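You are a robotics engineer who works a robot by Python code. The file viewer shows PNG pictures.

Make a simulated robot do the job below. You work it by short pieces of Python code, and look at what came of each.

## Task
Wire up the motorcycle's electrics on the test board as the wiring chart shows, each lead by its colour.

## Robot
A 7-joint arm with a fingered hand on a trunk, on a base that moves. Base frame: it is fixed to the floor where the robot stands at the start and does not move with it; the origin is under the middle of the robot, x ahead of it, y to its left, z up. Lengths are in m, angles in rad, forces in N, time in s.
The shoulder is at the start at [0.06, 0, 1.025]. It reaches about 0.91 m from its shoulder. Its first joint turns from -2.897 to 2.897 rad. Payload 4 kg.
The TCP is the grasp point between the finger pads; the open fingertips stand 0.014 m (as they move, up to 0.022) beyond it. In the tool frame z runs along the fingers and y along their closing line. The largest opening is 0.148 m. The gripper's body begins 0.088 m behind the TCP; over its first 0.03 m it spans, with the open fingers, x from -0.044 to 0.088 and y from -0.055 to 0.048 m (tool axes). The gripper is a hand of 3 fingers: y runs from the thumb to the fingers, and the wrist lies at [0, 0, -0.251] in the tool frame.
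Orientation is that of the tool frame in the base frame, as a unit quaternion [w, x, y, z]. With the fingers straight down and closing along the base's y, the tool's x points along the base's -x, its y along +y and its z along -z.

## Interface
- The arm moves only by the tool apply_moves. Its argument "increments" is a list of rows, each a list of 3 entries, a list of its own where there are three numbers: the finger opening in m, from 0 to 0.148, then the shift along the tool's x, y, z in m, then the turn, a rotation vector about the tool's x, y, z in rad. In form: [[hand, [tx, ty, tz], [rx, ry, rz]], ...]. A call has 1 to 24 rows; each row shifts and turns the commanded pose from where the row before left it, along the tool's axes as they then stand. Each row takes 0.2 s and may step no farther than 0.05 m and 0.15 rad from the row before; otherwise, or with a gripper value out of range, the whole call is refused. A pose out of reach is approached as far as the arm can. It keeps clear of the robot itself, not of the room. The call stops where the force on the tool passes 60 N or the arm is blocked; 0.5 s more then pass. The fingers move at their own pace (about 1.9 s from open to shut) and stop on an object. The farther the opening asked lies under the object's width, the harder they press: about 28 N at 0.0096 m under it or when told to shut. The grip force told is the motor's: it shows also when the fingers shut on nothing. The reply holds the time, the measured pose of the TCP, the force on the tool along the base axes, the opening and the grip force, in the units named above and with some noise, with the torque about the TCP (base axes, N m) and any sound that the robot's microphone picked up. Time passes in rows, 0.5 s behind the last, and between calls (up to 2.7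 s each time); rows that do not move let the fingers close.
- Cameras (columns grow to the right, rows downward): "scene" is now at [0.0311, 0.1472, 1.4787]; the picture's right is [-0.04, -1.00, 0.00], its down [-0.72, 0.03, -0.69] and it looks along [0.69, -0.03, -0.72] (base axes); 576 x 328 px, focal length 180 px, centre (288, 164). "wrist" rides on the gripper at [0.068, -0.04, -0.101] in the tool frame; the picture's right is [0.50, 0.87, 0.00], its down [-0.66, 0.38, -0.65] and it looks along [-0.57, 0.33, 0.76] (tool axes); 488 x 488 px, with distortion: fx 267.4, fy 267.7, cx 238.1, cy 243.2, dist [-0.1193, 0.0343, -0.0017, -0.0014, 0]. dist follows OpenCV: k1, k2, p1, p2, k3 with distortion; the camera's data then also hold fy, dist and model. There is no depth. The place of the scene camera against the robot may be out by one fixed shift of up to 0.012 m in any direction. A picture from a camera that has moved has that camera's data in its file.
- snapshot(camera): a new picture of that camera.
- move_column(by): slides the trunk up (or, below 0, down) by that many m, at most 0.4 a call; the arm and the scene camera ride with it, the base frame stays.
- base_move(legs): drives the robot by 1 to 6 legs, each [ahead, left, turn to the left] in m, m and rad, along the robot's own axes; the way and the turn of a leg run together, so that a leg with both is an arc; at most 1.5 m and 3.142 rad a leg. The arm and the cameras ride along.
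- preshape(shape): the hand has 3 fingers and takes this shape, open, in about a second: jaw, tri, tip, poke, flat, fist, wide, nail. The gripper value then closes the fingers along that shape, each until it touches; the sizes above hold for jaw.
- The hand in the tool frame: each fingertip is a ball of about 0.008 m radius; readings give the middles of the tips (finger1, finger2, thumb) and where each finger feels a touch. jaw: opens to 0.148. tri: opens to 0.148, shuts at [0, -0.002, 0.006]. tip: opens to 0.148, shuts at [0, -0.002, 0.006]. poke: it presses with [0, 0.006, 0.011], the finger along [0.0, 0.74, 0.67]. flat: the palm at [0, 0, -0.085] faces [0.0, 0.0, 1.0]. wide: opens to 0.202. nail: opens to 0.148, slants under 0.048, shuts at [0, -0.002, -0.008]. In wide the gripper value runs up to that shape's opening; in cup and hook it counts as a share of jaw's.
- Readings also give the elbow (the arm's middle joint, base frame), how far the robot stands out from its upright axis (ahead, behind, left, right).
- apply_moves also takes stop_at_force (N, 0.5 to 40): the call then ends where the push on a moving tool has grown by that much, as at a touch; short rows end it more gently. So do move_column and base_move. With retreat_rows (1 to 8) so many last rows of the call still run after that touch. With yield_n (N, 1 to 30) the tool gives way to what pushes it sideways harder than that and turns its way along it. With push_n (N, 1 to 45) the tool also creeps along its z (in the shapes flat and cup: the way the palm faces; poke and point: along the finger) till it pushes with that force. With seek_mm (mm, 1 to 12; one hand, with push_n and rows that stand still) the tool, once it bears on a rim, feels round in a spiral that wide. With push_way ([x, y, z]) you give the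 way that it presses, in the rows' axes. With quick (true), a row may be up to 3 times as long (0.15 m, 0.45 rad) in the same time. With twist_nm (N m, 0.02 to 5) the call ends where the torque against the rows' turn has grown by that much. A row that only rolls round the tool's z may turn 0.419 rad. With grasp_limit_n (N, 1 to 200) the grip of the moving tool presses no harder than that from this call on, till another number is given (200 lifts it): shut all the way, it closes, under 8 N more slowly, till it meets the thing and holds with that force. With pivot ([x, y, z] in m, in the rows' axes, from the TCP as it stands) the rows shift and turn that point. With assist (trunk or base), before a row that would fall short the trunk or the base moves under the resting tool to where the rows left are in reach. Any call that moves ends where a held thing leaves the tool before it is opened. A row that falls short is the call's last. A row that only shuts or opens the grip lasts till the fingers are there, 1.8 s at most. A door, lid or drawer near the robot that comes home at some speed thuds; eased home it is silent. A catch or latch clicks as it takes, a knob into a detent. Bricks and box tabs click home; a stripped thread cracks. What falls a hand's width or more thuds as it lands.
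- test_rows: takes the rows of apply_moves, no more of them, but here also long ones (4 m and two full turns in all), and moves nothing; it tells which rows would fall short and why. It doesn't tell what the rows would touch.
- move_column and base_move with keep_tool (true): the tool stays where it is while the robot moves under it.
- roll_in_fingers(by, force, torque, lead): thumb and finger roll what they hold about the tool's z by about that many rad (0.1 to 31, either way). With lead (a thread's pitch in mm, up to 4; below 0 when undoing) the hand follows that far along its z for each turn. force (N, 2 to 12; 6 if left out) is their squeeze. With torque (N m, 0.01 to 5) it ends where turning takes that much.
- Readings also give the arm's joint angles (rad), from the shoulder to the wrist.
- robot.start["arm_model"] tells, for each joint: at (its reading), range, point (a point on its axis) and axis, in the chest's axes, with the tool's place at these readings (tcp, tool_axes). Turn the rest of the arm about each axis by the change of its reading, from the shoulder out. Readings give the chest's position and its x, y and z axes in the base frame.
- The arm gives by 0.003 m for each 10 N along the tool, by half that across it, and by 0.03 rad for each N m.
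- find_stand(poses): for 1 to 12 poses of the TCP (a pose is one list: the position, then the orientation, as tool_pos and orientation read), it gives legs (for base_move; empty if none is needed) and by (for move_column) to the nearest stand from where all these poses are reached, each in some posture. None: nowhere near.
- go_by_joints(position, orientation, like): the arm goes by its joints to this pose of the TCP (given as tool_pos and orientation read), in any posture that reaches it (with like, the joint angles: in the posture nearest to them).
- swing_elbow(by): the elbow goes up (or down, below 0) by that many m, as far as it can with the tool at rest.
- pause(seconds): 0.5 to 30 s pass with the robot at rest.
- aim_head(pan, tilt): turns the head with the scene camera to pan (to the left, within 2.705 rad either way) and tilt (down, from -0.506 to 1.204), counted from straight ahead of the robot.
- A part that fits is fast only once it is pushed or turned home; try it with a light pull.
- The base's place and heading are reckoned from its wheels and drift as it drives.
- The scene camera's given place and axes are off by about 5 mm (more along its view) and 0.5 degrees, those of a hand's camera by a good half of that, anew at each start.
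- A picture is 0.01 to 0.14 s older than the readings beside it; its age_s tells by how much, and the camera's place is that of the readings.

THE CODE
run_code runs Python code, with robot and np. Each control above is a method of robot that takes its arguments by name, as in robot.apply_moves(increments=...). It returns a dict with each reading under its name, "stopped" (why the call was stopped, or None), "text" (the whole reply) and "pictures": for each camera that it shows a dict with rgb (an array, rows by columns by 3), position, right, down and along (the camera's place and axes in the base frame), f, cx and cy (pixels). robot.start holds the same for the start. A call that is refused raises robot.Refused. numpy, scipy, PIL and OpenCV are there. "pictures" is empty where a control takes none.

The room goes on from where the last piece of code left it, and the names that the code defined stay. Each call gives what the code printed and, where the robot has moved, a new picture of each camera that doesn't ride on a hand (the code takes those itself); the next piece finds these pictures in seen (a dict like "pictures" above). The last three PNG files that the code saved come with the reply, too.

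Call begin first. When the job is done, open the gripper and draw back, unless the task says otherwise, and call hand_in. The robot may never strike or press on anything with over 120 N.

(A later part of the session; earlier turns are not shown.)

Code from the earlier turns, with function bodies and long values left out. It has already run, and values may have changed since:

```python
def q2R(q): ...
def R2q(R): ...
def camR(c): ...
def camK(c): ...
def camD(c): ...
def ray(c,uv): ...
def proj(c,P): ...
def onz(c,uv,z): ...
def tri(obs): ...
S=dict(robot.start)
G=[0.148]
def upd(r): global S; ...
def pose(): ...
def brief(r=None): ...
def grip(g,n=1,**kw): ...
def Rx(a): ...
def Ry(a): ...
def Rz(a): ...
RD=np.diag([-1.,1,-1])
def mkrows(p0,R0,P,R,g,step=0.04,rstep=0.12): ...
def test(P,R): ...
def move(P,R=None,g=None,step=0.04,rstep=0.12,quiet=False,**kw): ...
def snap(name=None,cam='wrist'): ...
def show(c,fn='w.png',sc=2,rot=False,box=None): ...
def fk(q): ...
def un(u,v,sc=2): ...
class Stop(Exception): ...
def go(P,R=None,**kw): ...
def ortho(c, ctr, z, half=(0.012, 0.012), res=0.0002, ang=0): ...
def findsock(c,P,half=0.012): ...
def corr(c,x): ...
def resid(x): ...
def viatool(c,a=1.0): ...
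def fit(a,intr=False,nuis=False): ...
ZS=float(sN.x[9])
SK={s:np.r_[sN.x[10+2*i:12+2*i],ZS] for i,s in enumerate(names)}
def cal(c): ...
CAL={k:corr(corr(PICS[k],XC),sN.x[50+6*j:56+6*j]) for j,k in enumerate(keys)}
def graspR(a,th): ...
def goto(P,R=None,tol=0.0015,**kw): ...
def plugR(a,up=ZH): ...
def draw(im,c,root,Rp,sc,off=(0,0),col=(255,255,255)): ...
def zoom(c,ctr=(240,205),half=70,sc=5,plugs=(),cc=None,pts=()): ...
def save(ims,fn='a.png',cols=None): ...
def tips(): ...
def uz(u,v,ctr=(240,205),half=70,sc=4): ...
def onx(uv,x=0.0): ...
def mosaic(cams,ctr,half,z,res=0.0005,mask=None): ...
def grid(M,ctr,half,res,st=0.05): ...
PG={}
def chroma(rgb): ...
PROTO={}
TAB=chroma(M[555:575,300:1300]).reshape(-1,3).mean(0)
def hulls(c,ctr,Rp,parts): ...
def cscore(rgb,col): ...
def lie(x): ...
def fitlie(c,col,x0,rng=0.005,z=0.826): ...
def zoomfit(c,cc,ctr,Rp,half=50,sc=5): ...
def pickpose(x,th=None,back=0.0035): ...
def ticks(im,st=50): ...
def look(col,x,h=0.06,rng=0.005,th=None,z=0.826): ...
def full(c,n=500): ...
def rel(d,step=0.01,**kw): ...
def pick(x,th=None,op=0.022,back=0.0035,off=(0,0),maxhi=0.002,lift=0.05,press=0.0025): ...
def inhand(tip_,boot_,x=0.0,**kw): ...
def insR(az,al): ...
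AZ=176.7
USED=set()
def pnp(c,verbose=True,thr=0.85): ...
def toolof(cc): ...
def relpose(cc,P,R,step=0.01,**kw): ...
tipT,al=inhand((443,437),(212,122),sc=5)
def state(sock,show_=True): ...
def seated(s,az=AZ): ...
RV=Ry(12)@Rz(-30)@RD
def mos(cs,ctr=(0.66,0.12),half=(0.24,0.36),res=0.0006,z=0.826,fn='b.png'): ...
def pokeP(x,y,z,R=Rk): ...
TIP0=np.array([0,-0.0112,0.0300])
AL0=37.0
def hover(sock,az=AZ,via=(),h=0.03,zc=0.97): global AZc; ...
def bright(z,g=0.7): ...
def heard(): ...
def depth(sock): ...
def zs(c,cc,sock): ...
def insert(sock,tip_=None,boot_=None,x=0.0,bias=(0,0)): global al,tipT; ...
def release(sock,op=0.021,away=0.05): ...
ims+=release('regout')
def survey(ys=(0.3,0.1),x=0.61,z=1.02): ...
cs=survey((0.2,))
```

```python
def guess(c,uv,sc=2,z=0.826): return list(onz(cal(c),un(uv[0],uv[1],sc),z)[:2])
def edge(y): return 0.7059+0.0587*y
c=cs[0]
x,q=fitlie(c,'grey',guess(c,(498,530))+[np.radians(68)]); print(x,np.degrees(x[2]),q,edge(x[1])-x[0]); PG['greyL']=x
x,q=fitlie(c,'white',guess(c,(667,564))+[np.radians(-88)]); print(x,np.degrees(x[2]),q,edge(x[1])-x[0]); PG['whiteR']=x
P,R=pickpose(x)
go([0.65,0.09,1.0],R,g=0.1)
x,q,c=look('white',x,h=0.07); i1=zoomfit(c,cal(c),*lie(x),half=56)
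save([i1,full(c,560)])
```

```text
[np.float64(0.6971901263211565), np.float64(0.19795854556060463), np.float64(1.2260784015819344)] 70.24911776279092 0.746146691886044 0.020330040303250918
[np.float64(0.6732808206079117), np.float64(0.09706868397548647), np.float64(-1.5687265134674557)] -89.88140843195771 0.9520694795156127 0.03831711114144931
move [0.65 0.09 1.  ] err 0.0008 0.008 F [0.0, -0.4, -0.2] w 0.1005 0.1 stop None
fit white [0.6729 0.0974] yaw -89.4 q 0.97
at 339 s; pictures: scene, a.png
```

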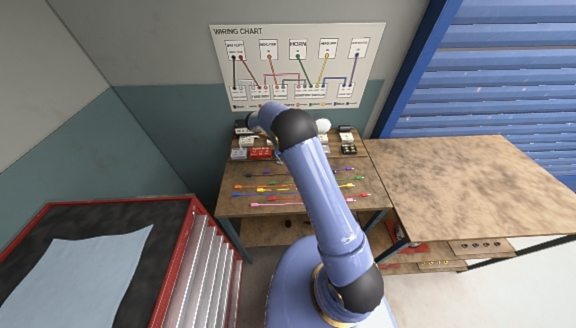

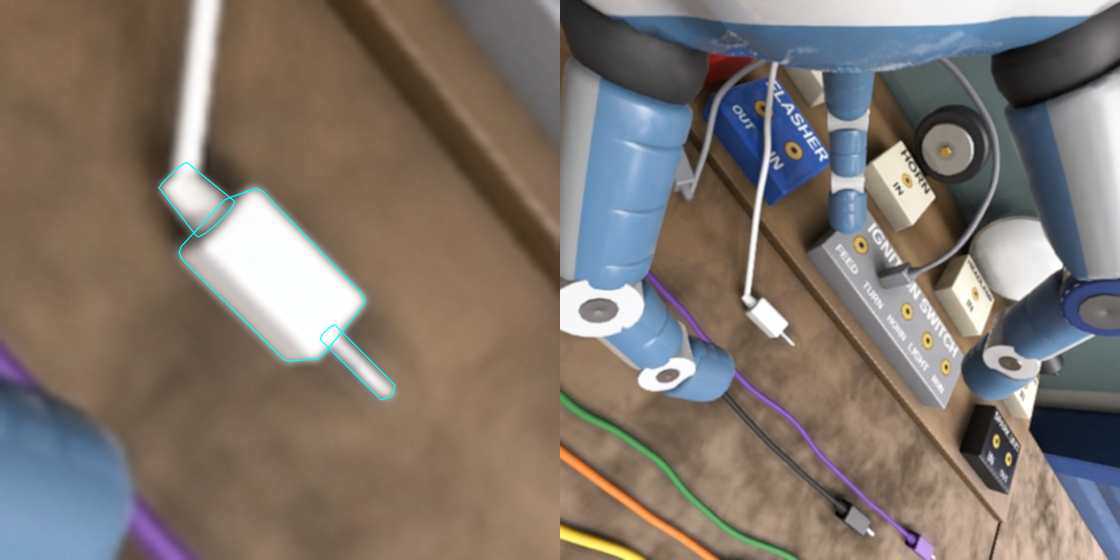

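```python
print('flasher front',onz(CAL['B2'],un(238,622),ZS),onz(CAL['B2'],un(400,629),ZS),'ign',onz(CAL['B2'],un(481,640),ZS),onz(CAL['B2'],un(855,652),ZS))
FING=np.array([0.235,0.325,0.44])
def cscore(rgb,col):
    ch=chroma(rgb); d=np.linalg.norm(PROTO[col]-TAB)
    dp=np.linalg.norm(ch-PROTO[col],axis=-1); dt=np.linalg.norm(ch-TAB,axis=-1)
    s=np.clip((dt-dp)/d,-0.6,0.6)
    for o in PROTO:
        if o!=col and not(o in('white','grey','black') and col in('white','grey','black')): s=np.minimum(s,np.clip((np.linalg.norm(ch-PROTO[o],axis=-1)-dp)/d*2,-0.6,0.6))
    df=np.linalg.norm(ch-FING,axis=-1); fm=(df<dp)&(df<dt)&(df<0.07)
    s[fm]=0.25
    return s
def lowlook(col,x,h=0.02,op=0.045,th=None,dyaw=0,rng=0.006):
    xx=[x[0],x[1],x[2]+np.radians(dyaw)]; P,R=pickpose(xx,th); grip(op); grip(op,2)
    goto(P+[0,0,h],R,step=0.012,tol=0.003); upd(robot.pause(seconds=0.5))
    c=snap('look'); x2,q=fitlie(c,col,x,rng); print('fit',col,np.round(x2[:2],4),'yaw %.1f'%np.degrees(x2[2]),'q %.2f'%q,S.get('touch'),S['mean force'])
    return x2,q,c
x,q,c=lowlook('white',x,h=0.024,dyaw=8); save([zoomfit(c,cal(c),*lie(x),half=56),full(c,560)])
```

```text
flasher front [0.7273 0.2159 0.8541] [0.7256 0.1439 0.8541] ign [0.7209 0.1094 0.8541] [ 0.7128 -0.0502  0.8541]
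fit white [0.6729 0.0985] yaw -89.6 q 0.97 None [0.17, -0.09, 0.02]
at 342 s; pictures: scene, a.png
```

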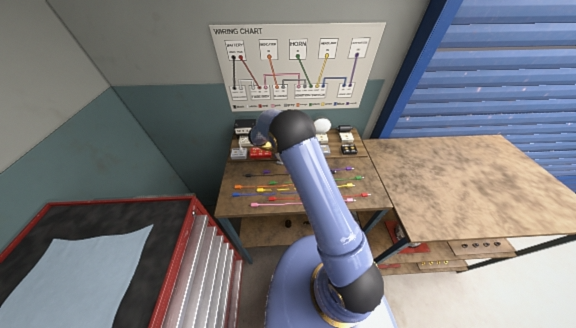

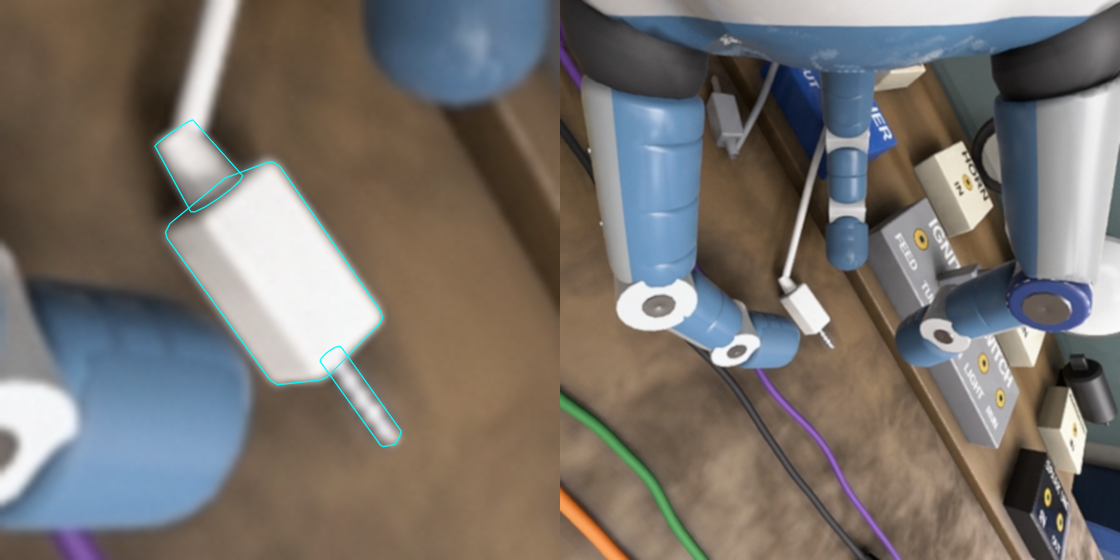

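```python
xx=[x[0],x[1],x[2]+np.radians(5)]
c1,c2=pick(xx,lift=0.05)
save([zoom(c1,sc=4),zoom(c2,sc=4),full(c2,560)])
```

```text
down: off [ 0.0006  0.0007 -0.0021] touch [[0.0124, 0.0122, 0.0149], [-0.0131, 0.0122, 0.0138], None] True
pressed [-1.5, -0.3, 7.1]
w 0.0118 ff 12.0 tips [[0.0108, 0.0033, 0.0043], [-0.0109, 0.0035, 0.0036], [0.0003, -0.006, 0.0019]] touch [[0.0063, 0.0035, 0.0039], [-0.0063, 0.0034, 0.0045], [0.0, -0.0028, 0.0077]] F [-0.4, -0.2, 0.5]
w 0.0112 ff 12.1 tips [[0.0108, 0.0033, 0.0043], [-0.0109, 0.0035, 0.0036], [0.0003, -0.006, 0.0019]] touch [[0.0058, 0.0034, 0.0037], [-0.0063, 0.0031, 0.0045], [0.0, -0.0014, 0.0058]] F [-0.1, 0.4, 0.2]
w 0.0106 ff 21.6 tips [[0.0108, 0.0033, 0.0043], [-0.0109, 0.0035, 0.0036], [-0.0003, -0.0045, 0.0012]] touch [[0.0062, 0.0026, 0.003], [-0.0059, 0.003, 0.0035], [0.0002, 0.0004, 0.0046]] F [-0.5, 0.2, 0.2]
at 354 s; pictures: scene, a.png
```

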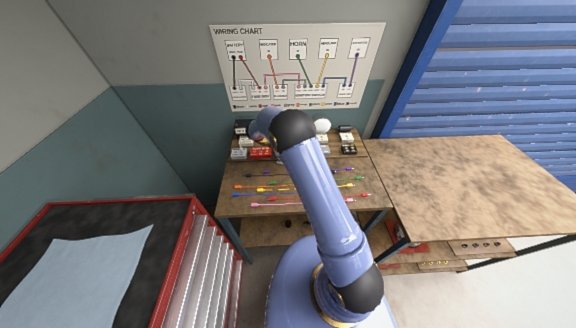

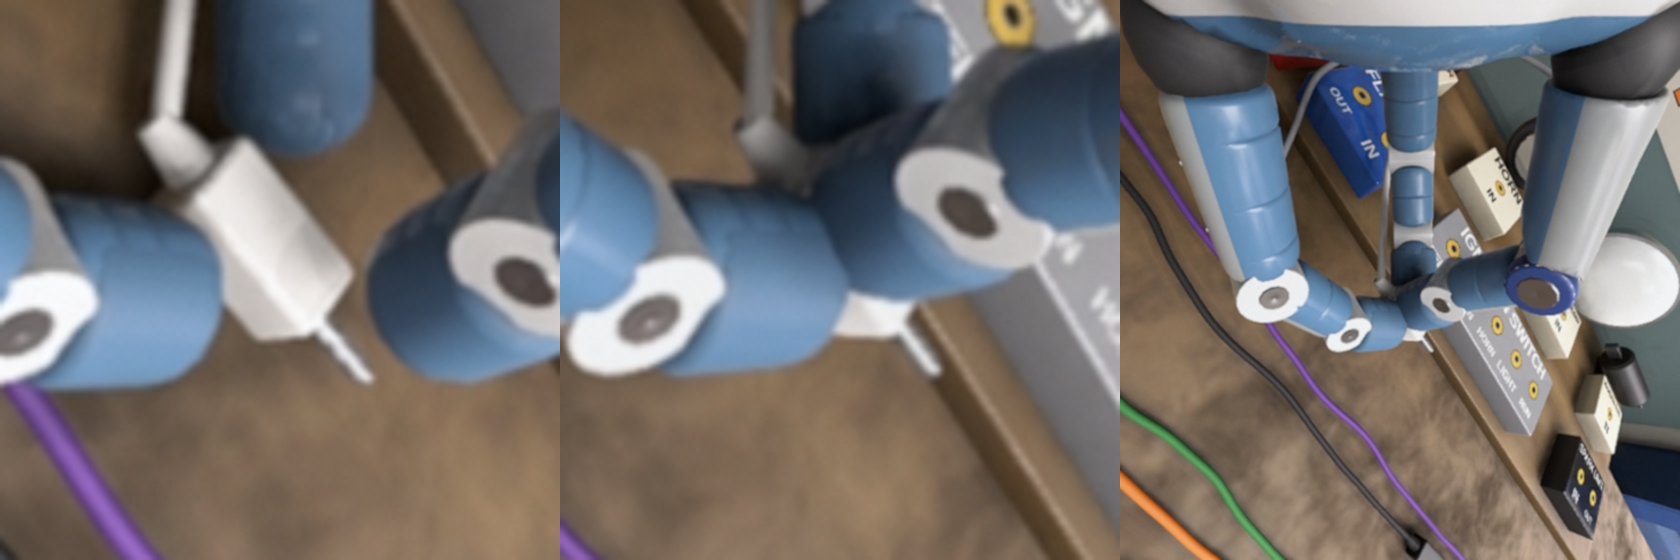

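```python
p,Rm=pose()
c=hover('charge',via=[([0.64,0.11,0.95],Rm),([0.64,0.25,0.97],insR(AZ,AL0))])
```

```text
move [0.7416 0.3161 0.97  ] err 0.0044 0.004 F [0.0, -0.4, -1.0] w 0.0094 21.8 stop None
w 0.0095 ff 22.1 tips [[0.0112, 0.0018, 0.0037], [-0.011, 0.0026, 0.0033], [-0.0001, -0.0016, 0.0009]] touch [[0.0056, 0.0009, 0.0039], [-0.0056, 0.0015, 0.0039], [0.0, 0.0009, 0.0048]] F [0.2, -0.2, -0.9]
at 365 s; pictures: scene, a.png
```

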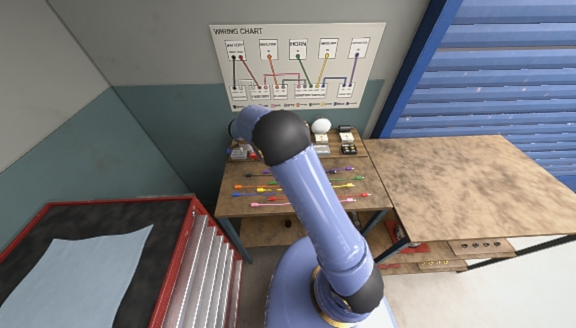

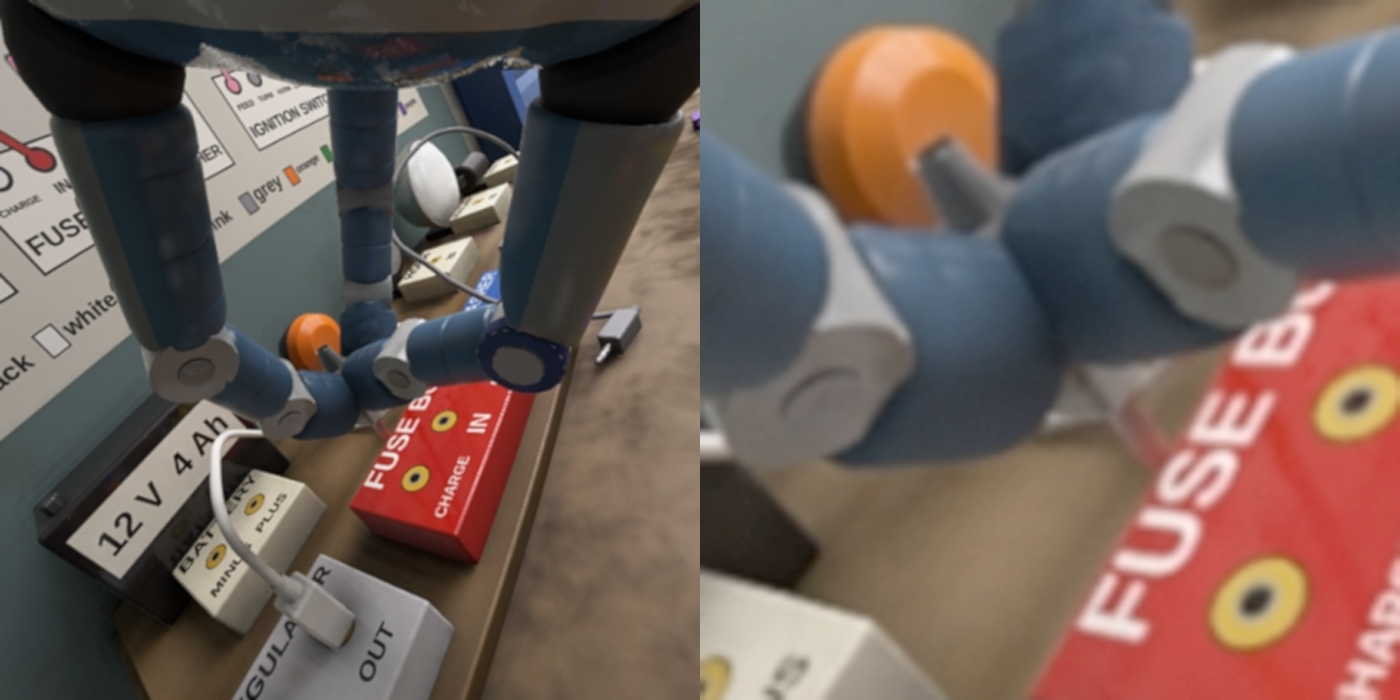

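```python
ims=insert('charge',(466,468),(232,152))
ims+=release('charge'); save(ims[1:])
```

```text
tip [ 0.     -0.0137  0.0341] len 0.0457 angle 36.9
no sockets seen
no sockets seen
no sockets seen
no sockets seen
start [-1.2 -0.1  2.5] | 2.7:0.8 | 3.9:2.6 | 6.0:2.6 | 7.8:3.9 | 8.9:6.4 | 9.9:8.7 | 11.1:10.6 | 14.0:8.9['heard: snap'] | 14.5:6.9 | 15.3:11.6
end [ -0.6   0.3 -15.3] [-1.5, -0.6, 11.6]
w 0.0095 ff 22.3 tips [[0.0112, 0.0018, 0.0037], [-0.0106, 0.0029, 0.0041], [0.0003, -0.0015, 0.0002]] touch [[0.006, 0.0022, 0.0042], [-0.0052, 0.0036, 0.0047], [0.0006, 0.0012, 0.006]] F [-1.5, -0.6, 11.6]
pull [3.4, 2.9, 0.5, -0.5, -2.0] []
pnp ['earth', 'fin', 'fout'] dx mm [ 0.1 -0.   0.8] res 0.08
at 385 s; pictures: scene, a.png
```

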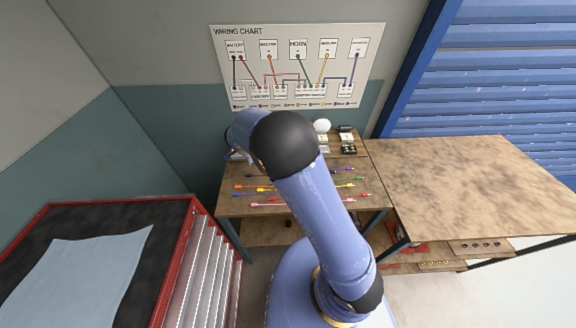

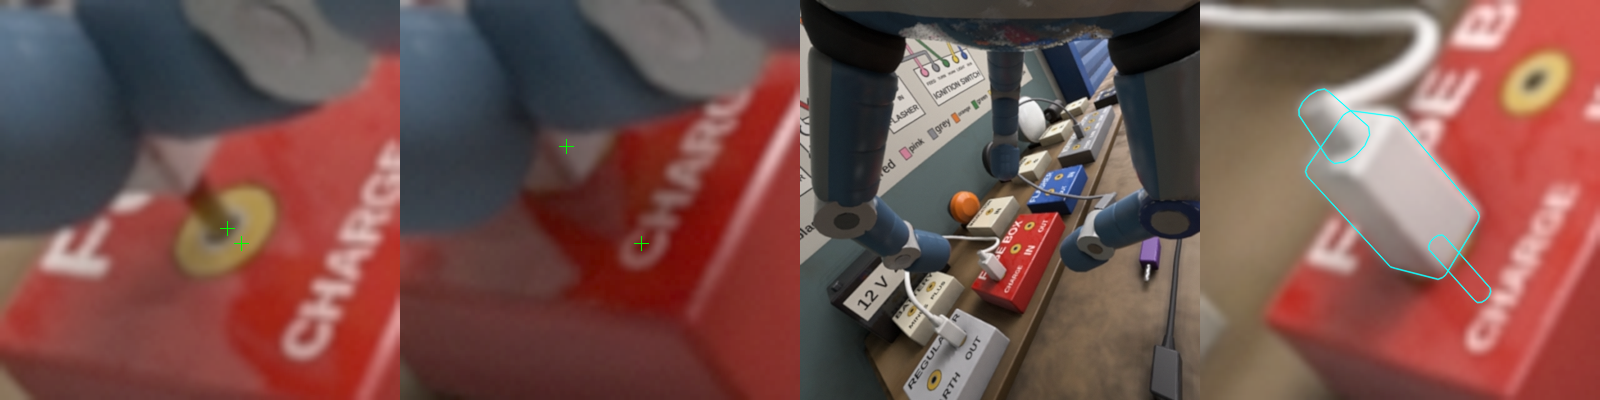

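```python
pnp.__defaults__=(True,0.78)
cs=survey((0.22,)); save([full(cs[0],976)])
```

```text
at 391 s; pictures: scene, a.png
```

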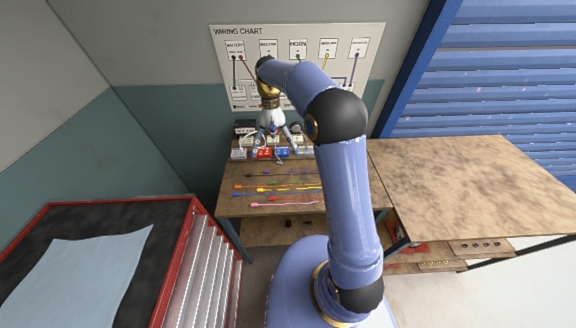

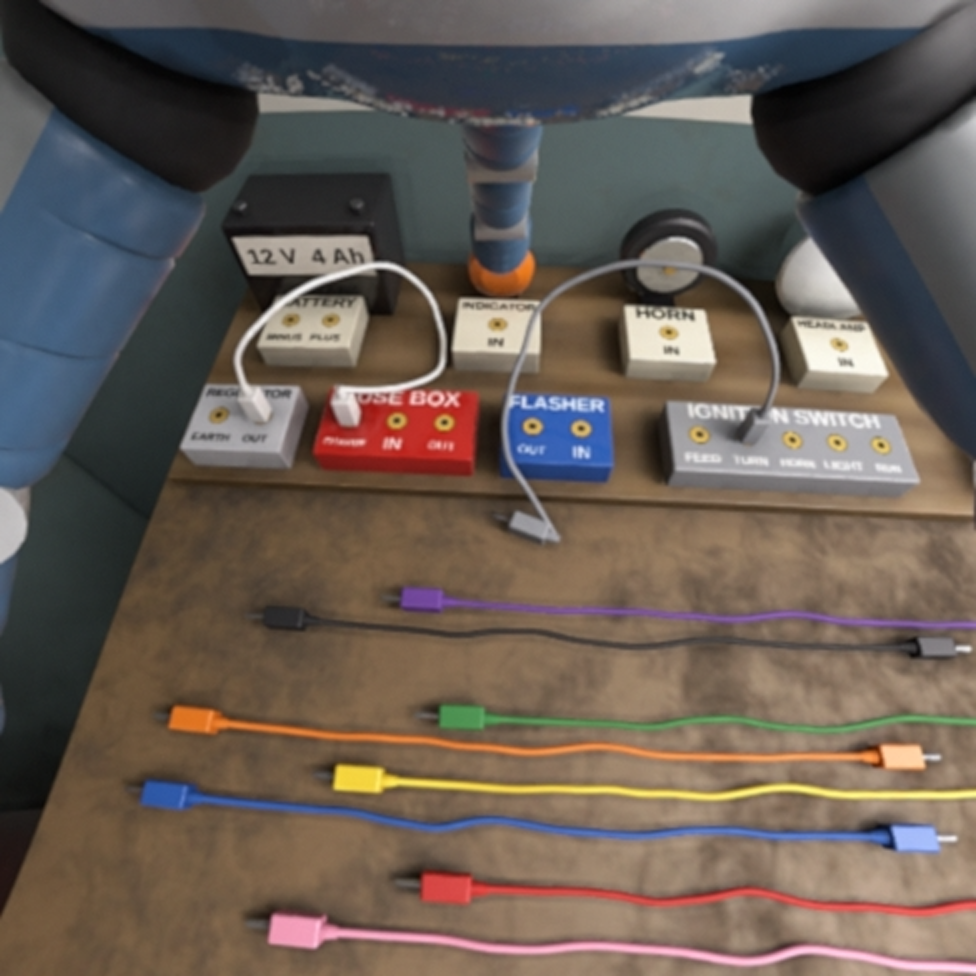

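```python
c=cs[0]
x,q=fitlie(c,'grey',PG['greyL']); print(x,np.degrees(x[2]),q); PG['greyL']=x
def dirv(d): return np.array([np.cos(np.radians(d)),np.sin(np.radians(d)),0])
Rk=graspR(dirv(40),25); tk=np.array([0,0.001,0.0056])
go([0.60,0.24,1.0],Rz(-130)@RD,quiet=True); upd(robot.preshape(shape='poke')); G[0]=0.0
T=lie(x)[0]+0.004*lie(x)[1][:,0]
go(pokeP(T[0]-0.04,T[1],0.93,Rk),Rk); print(S['joint angles'])
goto(pokeP(T[0]-0.03,T[1],0.856,Rk),Rk,step=0.015)
goto(pokeP(T[0]-0.002,T[1],0.852,Rk),Rk,step=0.008); tips()
c=snap(); x,q=fitlie(c,'grey',x); print(x,np.degrees(x[2]),q)
save([zoomfit(c,cal(c),*lie(x),half=56),full(c,560)])
```

```text
[np.float64(0.6969094708547989), np.float64(0.19868389208239765), np.float64(1.2109939611089557)] 69.38484298737292 0.7354802938405741
move [0.6572 0.2015 0.9355] err 0.0018 0.008 F [0.3, -0.6, -0.8] w 0.0001 0.1 stop None
[-0.501, 0.319, -0.414, 1.944, 0.644, 0.621, 2.103]
w 0.0001 ff 0.0 tips [[0.0158, 0.0099, -0.0325], [-0.0166, 0.0089, -0.0328], [0.0004, 0.0, 0.0058]] touch None F [-0.6, 0.4, -0.3]
[np.float64(0.6945022938699907), np.float64(0.2034230303196526), np.float64(1.3488747388099362)] 77.28482962562062 0.719496382701134
at 402 s; pictures: scene, a.png
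```

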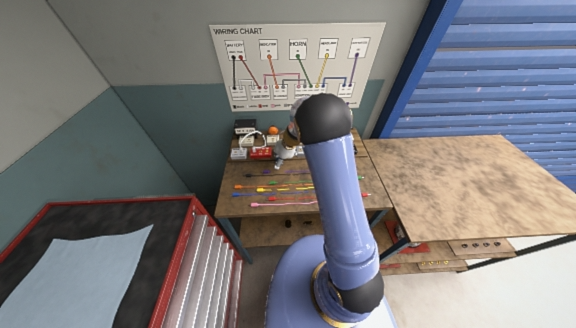

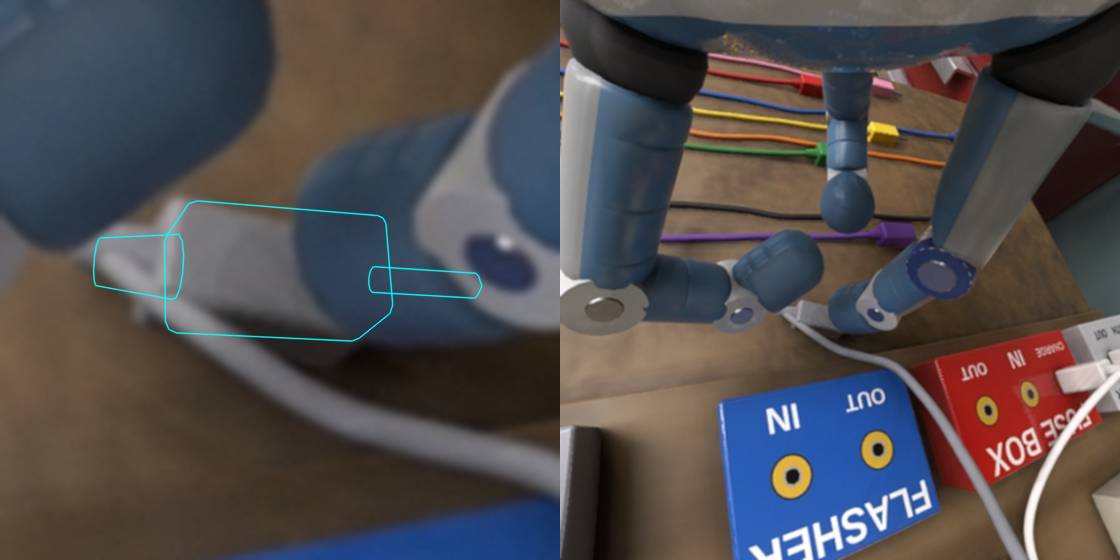

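```python
rel([0.002,0,-0.004],0.002); rel([0,0,-0.012],0.0015,stop_at_force=2); tips(); print(S['tool_pos'],S['stopped'] is not None); c1=snap()
rel([0,0,-0.001],0.001); tips()
rel([-0.010,0.028,0],0.003); tips(); c2=snap()
save([full(c1,600),full(c2,600)])
```

```text
w 0.0001 ff 0.1 tips [[0.0158, 0.0099, -0.0325], [-0.0166, 0.0089, -0.0328], [0.0004, 0.0, 0.0058]] touch [None, None, [-0.0009, 0.0003, 0.0149]] F [0.6, 0.4, 1.7]
[0.6976, 0.2024, 0.8464] True
w 0.0001 ff 0.1 tips [[0.0158, 0.0099, -0.0325], [-0.0166, 0.0089, -0.0328], [0.0004, 0.0, 0.0058]] touch [None, None, [-0.001, 0.0021, 0.0148]] F [0.4, 0.4, 2.8]
w 0.0001 ff 0.0 tips [[0.0158, 0.0099, -0.0325], [-0.0166, 0.0089, -0.0328], [0.0004, 0.0, 0.0058]] touch None F [0.4, -0.6, 0.4]
at 408 s; pictures: scene, a.png
```

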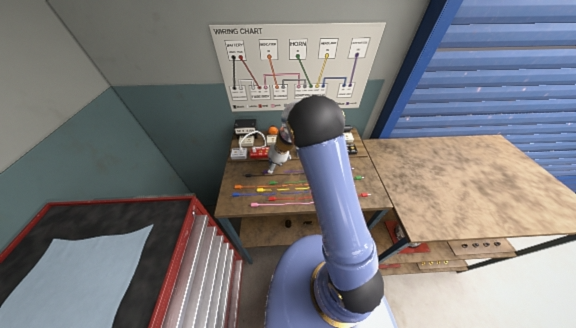

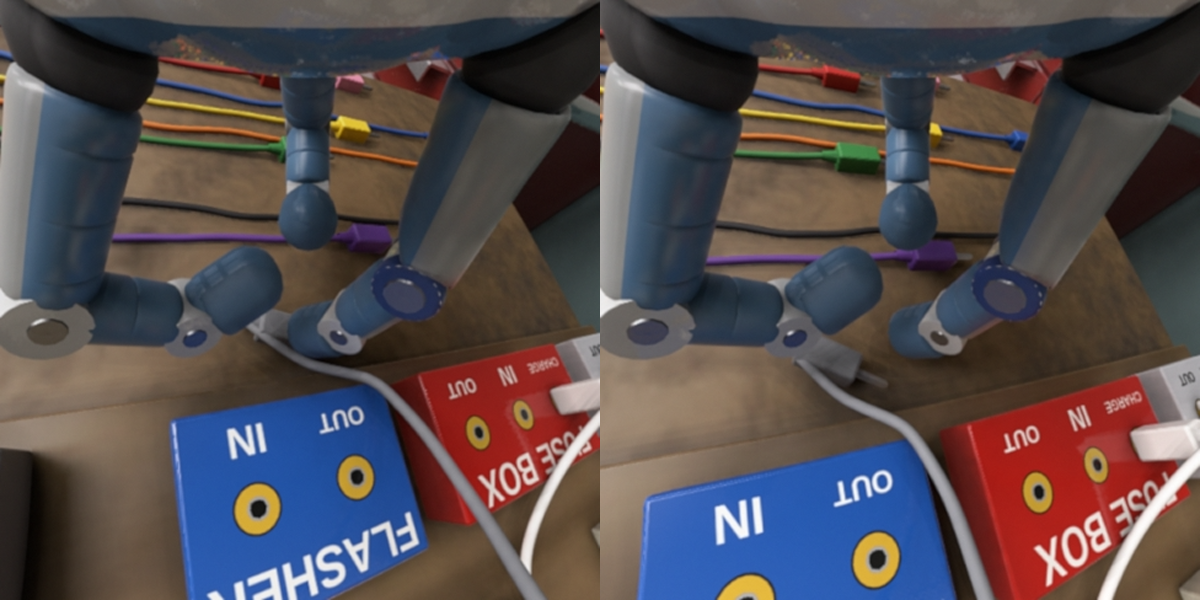

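```python
rel([-0.02,0,0.03],0.01); rel([-0.04,0,0.07],0.02)
upd(robot.preshape(shape='jaw')); G[0]=0.148
x0=[0.698,0.20,np.radians(55)]
x,q,c=look('grey',x0,h=0.075); 
save([zoomfit(c,cal(c),*lie(x),half=56),full(c,560)]); print(edge(x[1])-x[0])
```

```text
fit grey [0.6923 0.2025] yaw 55.3 q 0.82
0.025473340984106585
at 413 s; pictures: scene, a.png
```

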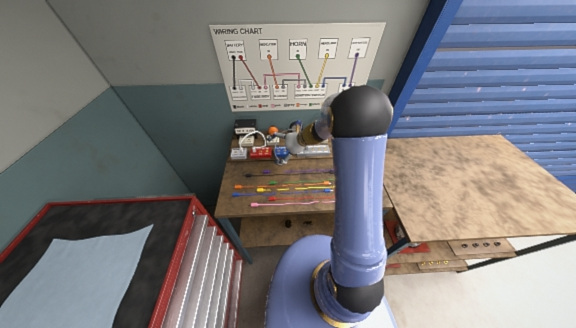

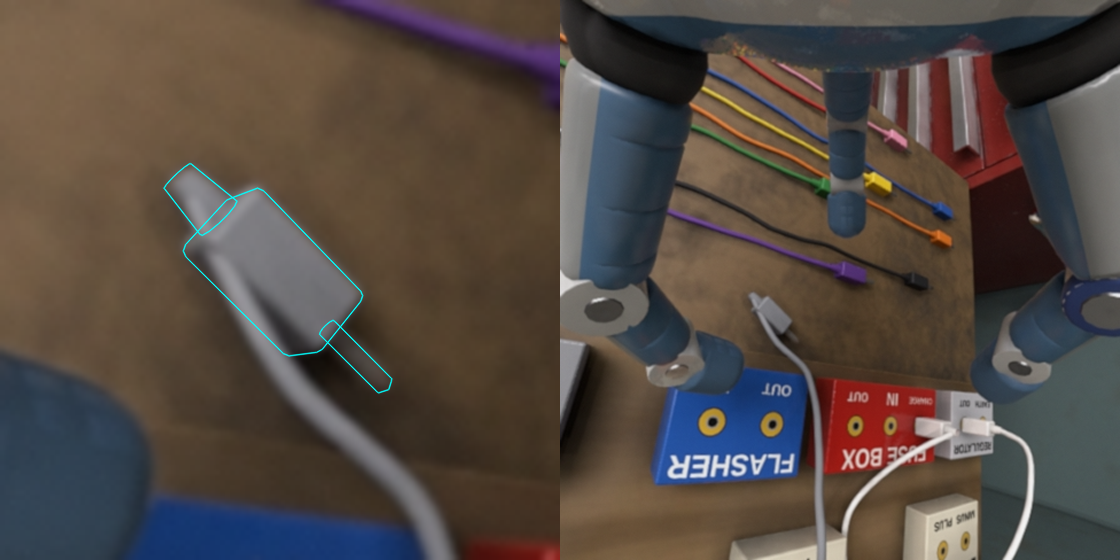

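```python
x,q,c=lowlook('grey',x,h=0.026,op=0.04); i1=zoomfit(c,cal(c),*lie(x),half=56)
c1,c2=pick(x,lift=0.04)
save([i1,zoom(c1,sc=4),zoom(c2,sc=4)])
```

```text
fit grey [0.6923 0.2033] yaw 55.3 q 0.74 None [0.33, 0.53, -0.26]
down: off [ 0.0006 -0.     -0.0013] touch [[0.0131, 0.0132, 0.015], [-0.0139, 0.0134, 0.0156], None] True
pressed [0.9, -0.6, 4.0]
w 0.0035 ff 8.3 tips [[0.0114, 0.0042, 0.0056], [-0.0117, 0.0047, 0.0058], [-0.0003, -0.0062, 0.005]] touch [[0.0052, 0.0037, 0.0057], [-0.0076, 0.0053, 0.0055], [0.0003, -0.0022, 0.0092]] F [-0.3, -0.8, 0.5]
w 0.0033 ff 8.5 tips [[0.0114, 0.0042, 0.0056], [-0.0129, 0.004, 0.0064], [-0.0003, -0.0062, 0.005]] touch [[0.004, 0.0039, 0.0058], [-0.0068, 0.0033, 0.006], [-0.0001, -0.001, 0.0089]] F [0.6, -0.6, 0.6]
w 0.0029 ff 15.5 tips [[0.0114, 0.0042, 0.0056], [-0.0111, 0.0044, 0.0057], [0.0005, -0.0041, 0.0031]] touch [[0.0055, 0.0043, 0.0059], [-0.0058, 0.0041, 0.0064], [0.0002, 0.0012, 0.0076]] F [0.3, 0.6, 0.1]
at 430 s; pictures: scene, a.png
```

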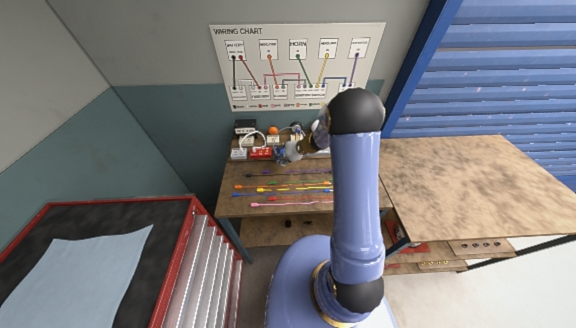

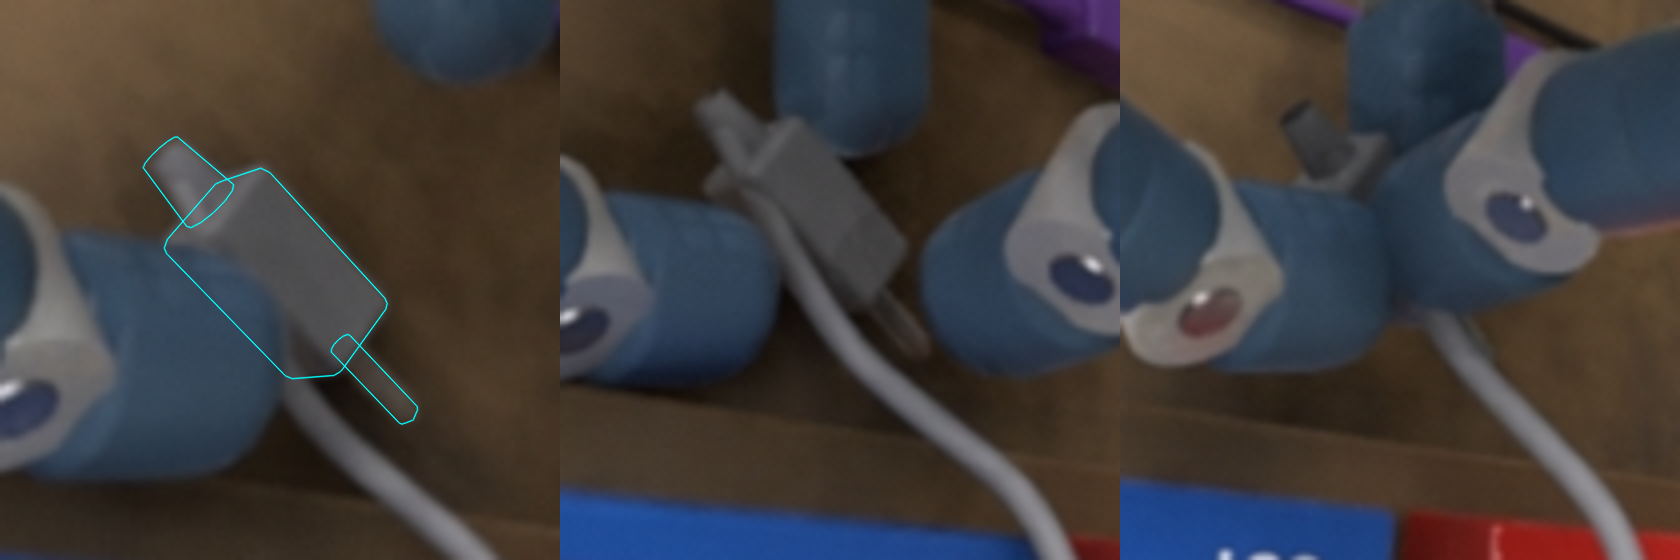

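```python
p,Rm=pose(); R2=graspR(dirv(105),45)
go([0.66,0.22,0.91],Rm,step=0.01); tips(); c1=snap()
go([0.665,0.30,0.92],R2,step=0.01); tips(); c2=snap()
save([full(c1,560),full(c2,560),zoom(c2,sc=4)])
```

```text
move [0.66 0.22 0.91] err 0.0020 0.004 F [0.4, 0.1, -0.5] w 0.0029 15.5 stop None
w 0.0029 ff 15.5 tips [[0.0114, 0.0042, 0.0056], [-0.0111, 0.0044, 0.0057], [0.0005, -0.0041, 0.0031]] touch [[0.0058, 0.0041, 0.0064], [-0.0057, 0.0043, 0.0064], [0.0006, 0.001, 0.0072]] F [0.4, 0.1, -0.5]
move [0.665 0.3   0.92 ] err 0.0024 0.006 F [0.6, 0.7, 0.1] w 0.0029 15.6 stop None
w 0.0029 ff 15.6 tips [[0.0114, 0.0042, 0.0056], [-0.011, 0.0014, 0.0053], [-0.0003, -0.0027, 0.0043]] touch [[0.0055, 0.0034, 0.0058], [-0.0059, 0.0028, 0.0059], [-0.0012, 0.001, 0.0079]] F [0.6, 0.7, 0.1]
at 434 s; pictures: scene, a.png
```

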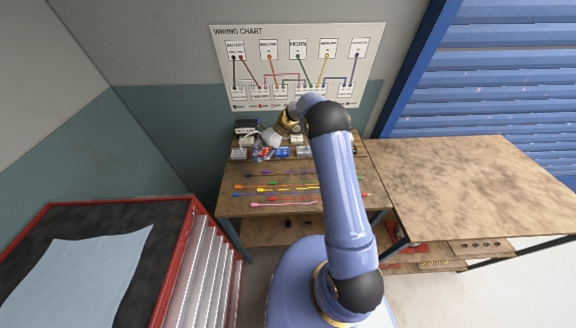

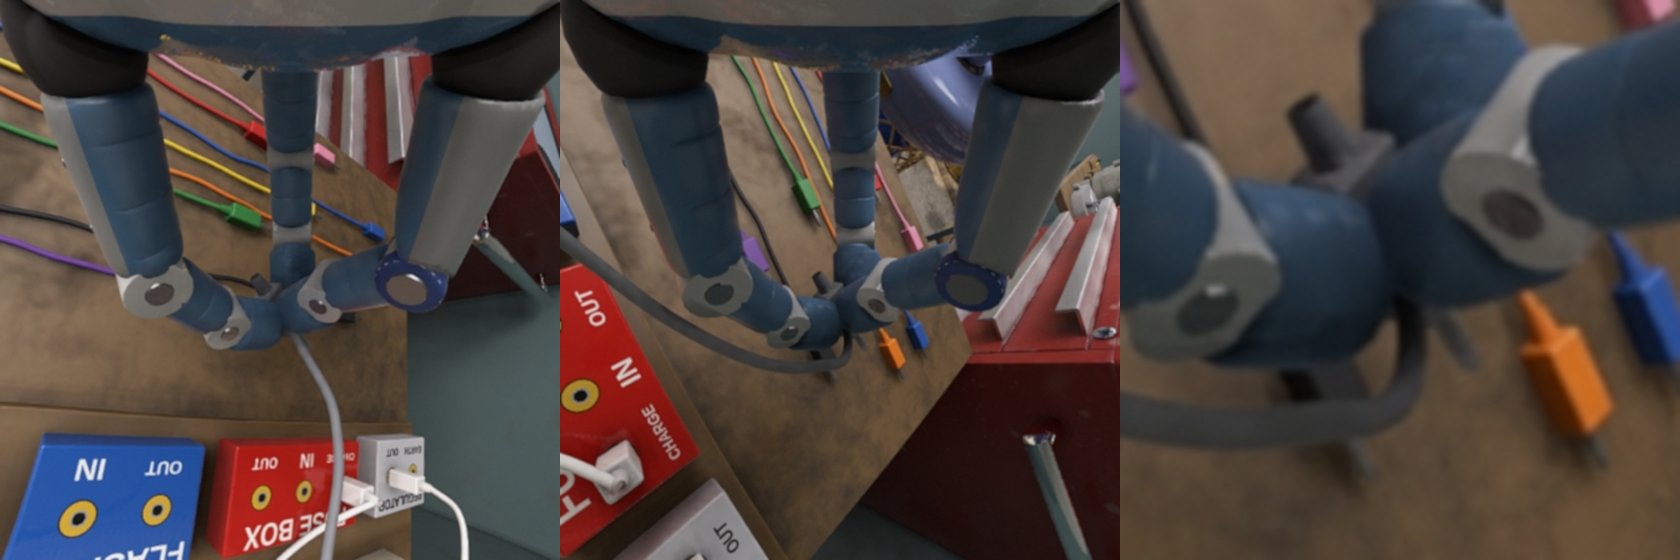

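```python
xt=[0.686,0.325,np.radians(92)]
P,R=pickpose(xt,48)
goto(P+[0,0,0.025],R,step=0.01)
rel([0,0,-0.03],0.002,stop_at_force=2.5); tips(); print(pose()[0]-P)
rel([0,0,0.002],0.002); grip(0.022,grasp_limit_n=12); c1=snap()
rel([0,0,0.03],0.005); c2=snap()
x,q,c=look('grey',xt,h=0.07,rng=0.008)
save([full(c1,500),full(c2,500),full(c,500),zoomfit(c,cal(c),*lie(x),half=50)])
```

```text
w 0.0021 ff 19.0 tips [[0.0102, 0.005, 0.0052], [-0.0086, -0.0025, 0.0032], [0.0, -0.0011, 0.0034]] touch [[0.005, 0.0039, 0.0072], [-0.0047, -0.0003, 0.0089], None] F [0.2, 0.3, 1.9]
[0.0003 0.0006 0.0096]
fit grey [0.678 0.333] yaw 83.4 q -1.00
at 444 s; pictures: scene, a.png
```

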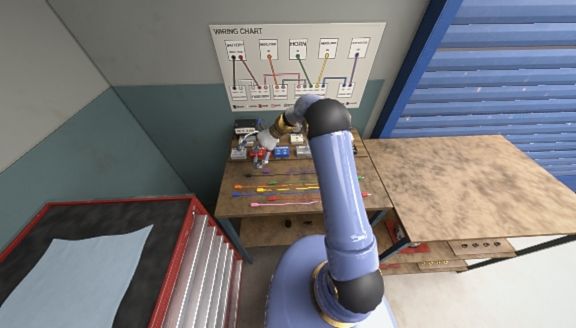

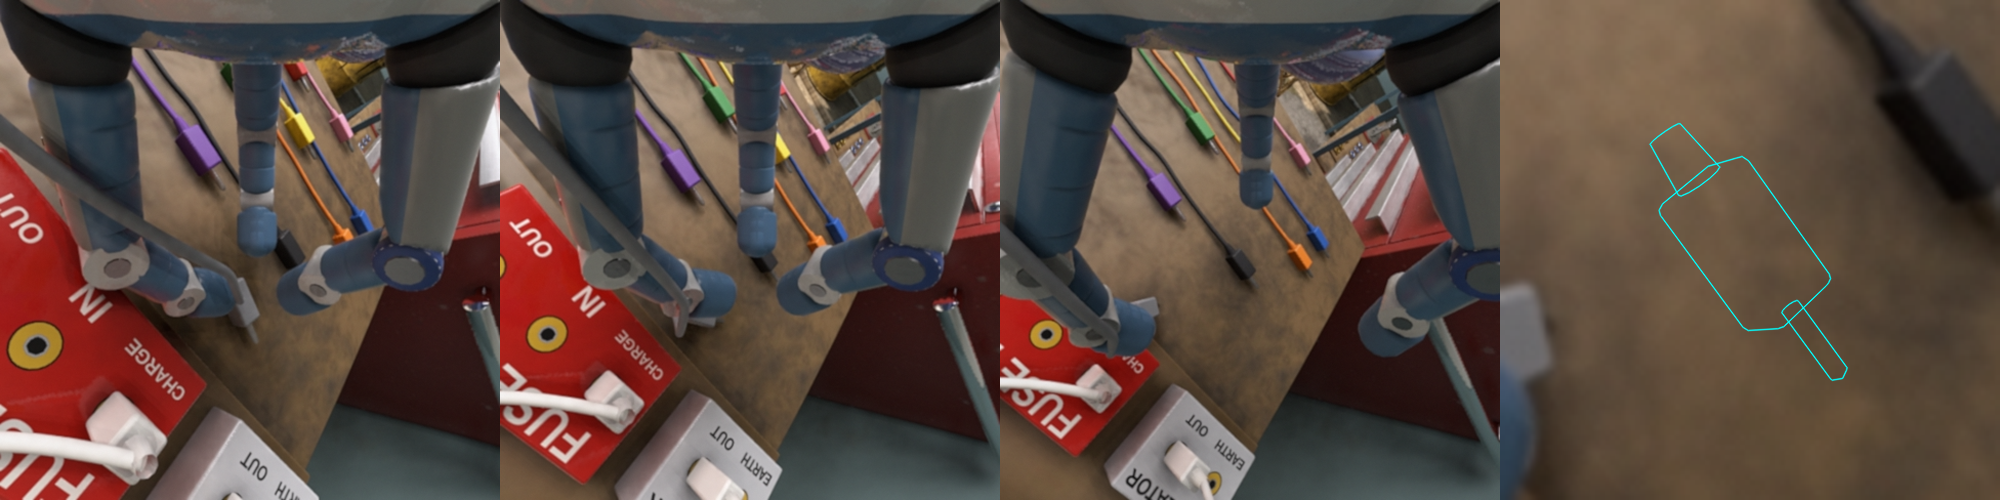

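```python
c=snap(); tips(); print(S['tool_pos'])
s=snap(None,'scene')
save([bright(full(c,800)),bright(zoom(c,ctr=(375,180),half=80,sc=5))]); show(s,'b.png',8,box=(225,115,305,185))
```

```text
w 0.098 ff 0.0 tips [[0.0489, 0.0296, 0.006], [-0.0495, 0.0289, 0.0061], [0.0007, -0.0576, 0.006]] touch None F [-0.2, -0.1, 0.0]
[0.6853, 0.3195, 0.9103]
at 444 s; pictures: a.png, b.png
```

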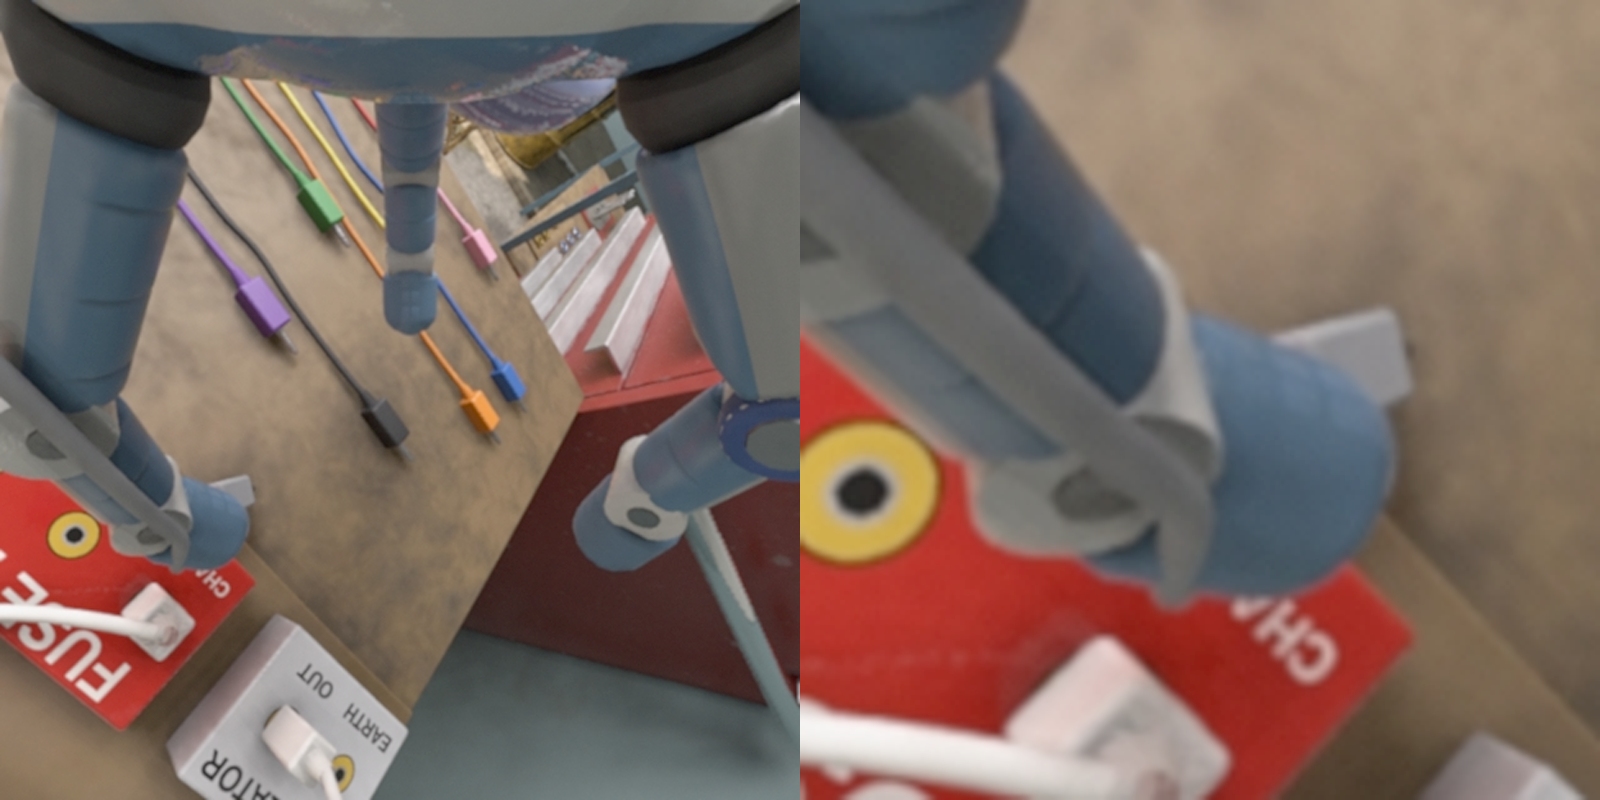

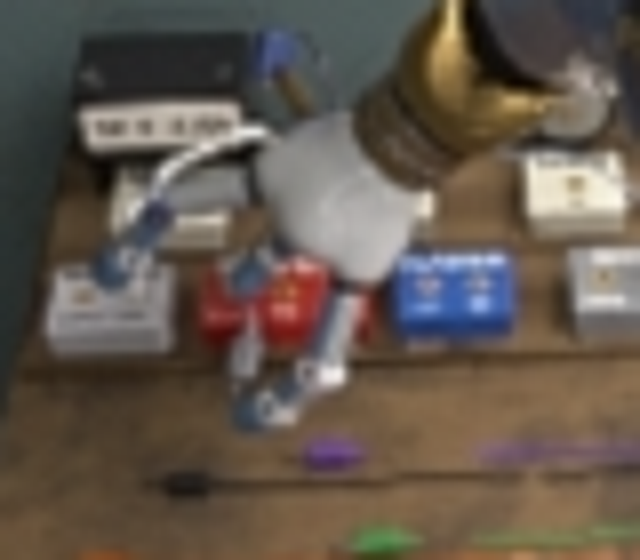

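```python
def ftip(i): 
    p,Rm=pose(); return p+Rm@np.array(S['fingertips'][i])
print(ftip(0)); ims=[]
rel(np.array([0.690,0.325,0.895])-ftip(0),0.006); ims.append(bright(full(snap(),480)))
# roll so that finger 1 is lowest, keeping its tip in place
p,Rm=pose(); f=np.array(S['fingertips'][0]); R2=Ry(14)@Rm
go(np.array([0.688,0.325,0.885])-R2@f,R2,step=0.006,rstep=0.05); ims.append(bright(full(snap(),480))); print([ftip(i) for i in range(3)])
rel([-0.002,-0.02,-0.02],0.005); ims.append(bright(full(snap(),480)))
save(ims); s=snap(None,'scene'); show(s,'b.png',8,box=(225,120,305,190))
```

```text
[0.7346 0.3046 0.8849]
move [0.6448 0.3398 0.922 ] err 0.0009 0.007 F [0.7, 0.1, -0.1] w 0.0984 0.1 stop None
[array([0.6887, 0.3256, 0.8853]), array([0.5911, 0.3221, 0.9092]), array([0.6535, 0.3854, 0.9578])]
at 449 s; pictures: scene, a.png, b.png
```

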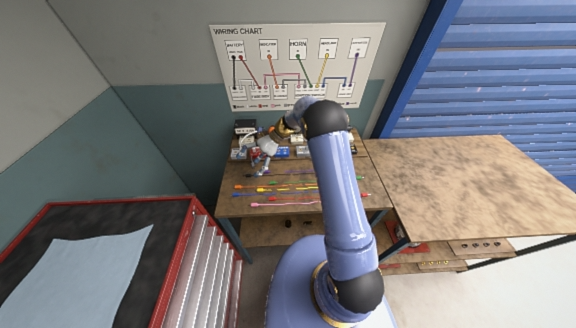

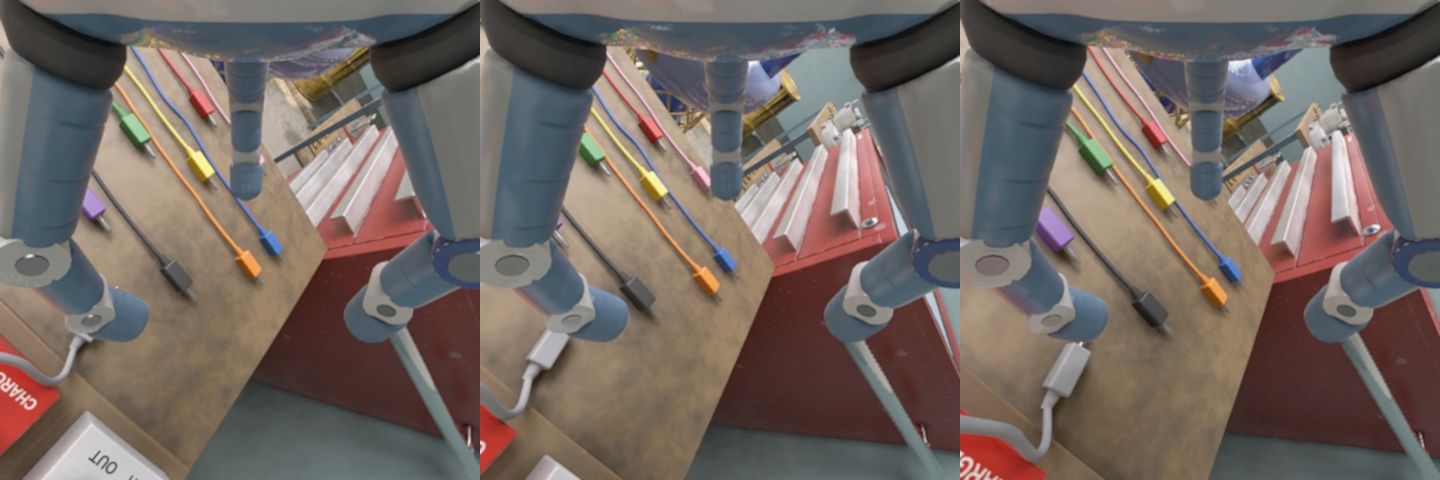

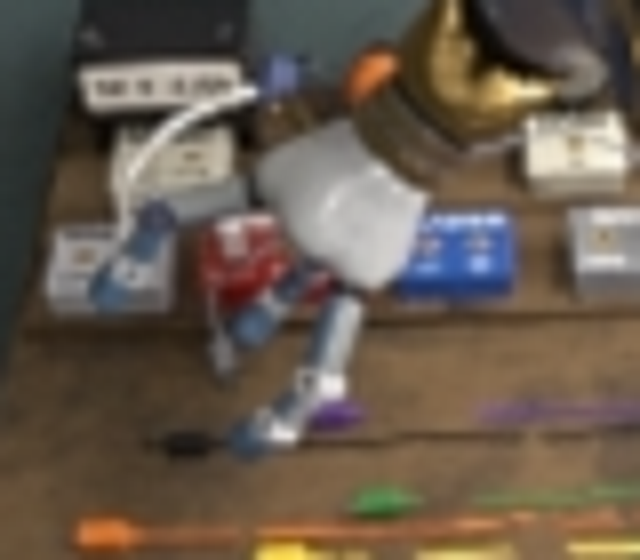

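```python
rel([-0.03,0,0.04],0.01); rel([-0.02,0,0.07],0.02)
go([0.60,0.28,1.02],Rz(-100)@RD,quiet=True)
cs=survey((0.27,),x=0.63,z=1.0); save([full(cs[0],976)])
```

```text
at 460 s; pictures: scene, a.png
```

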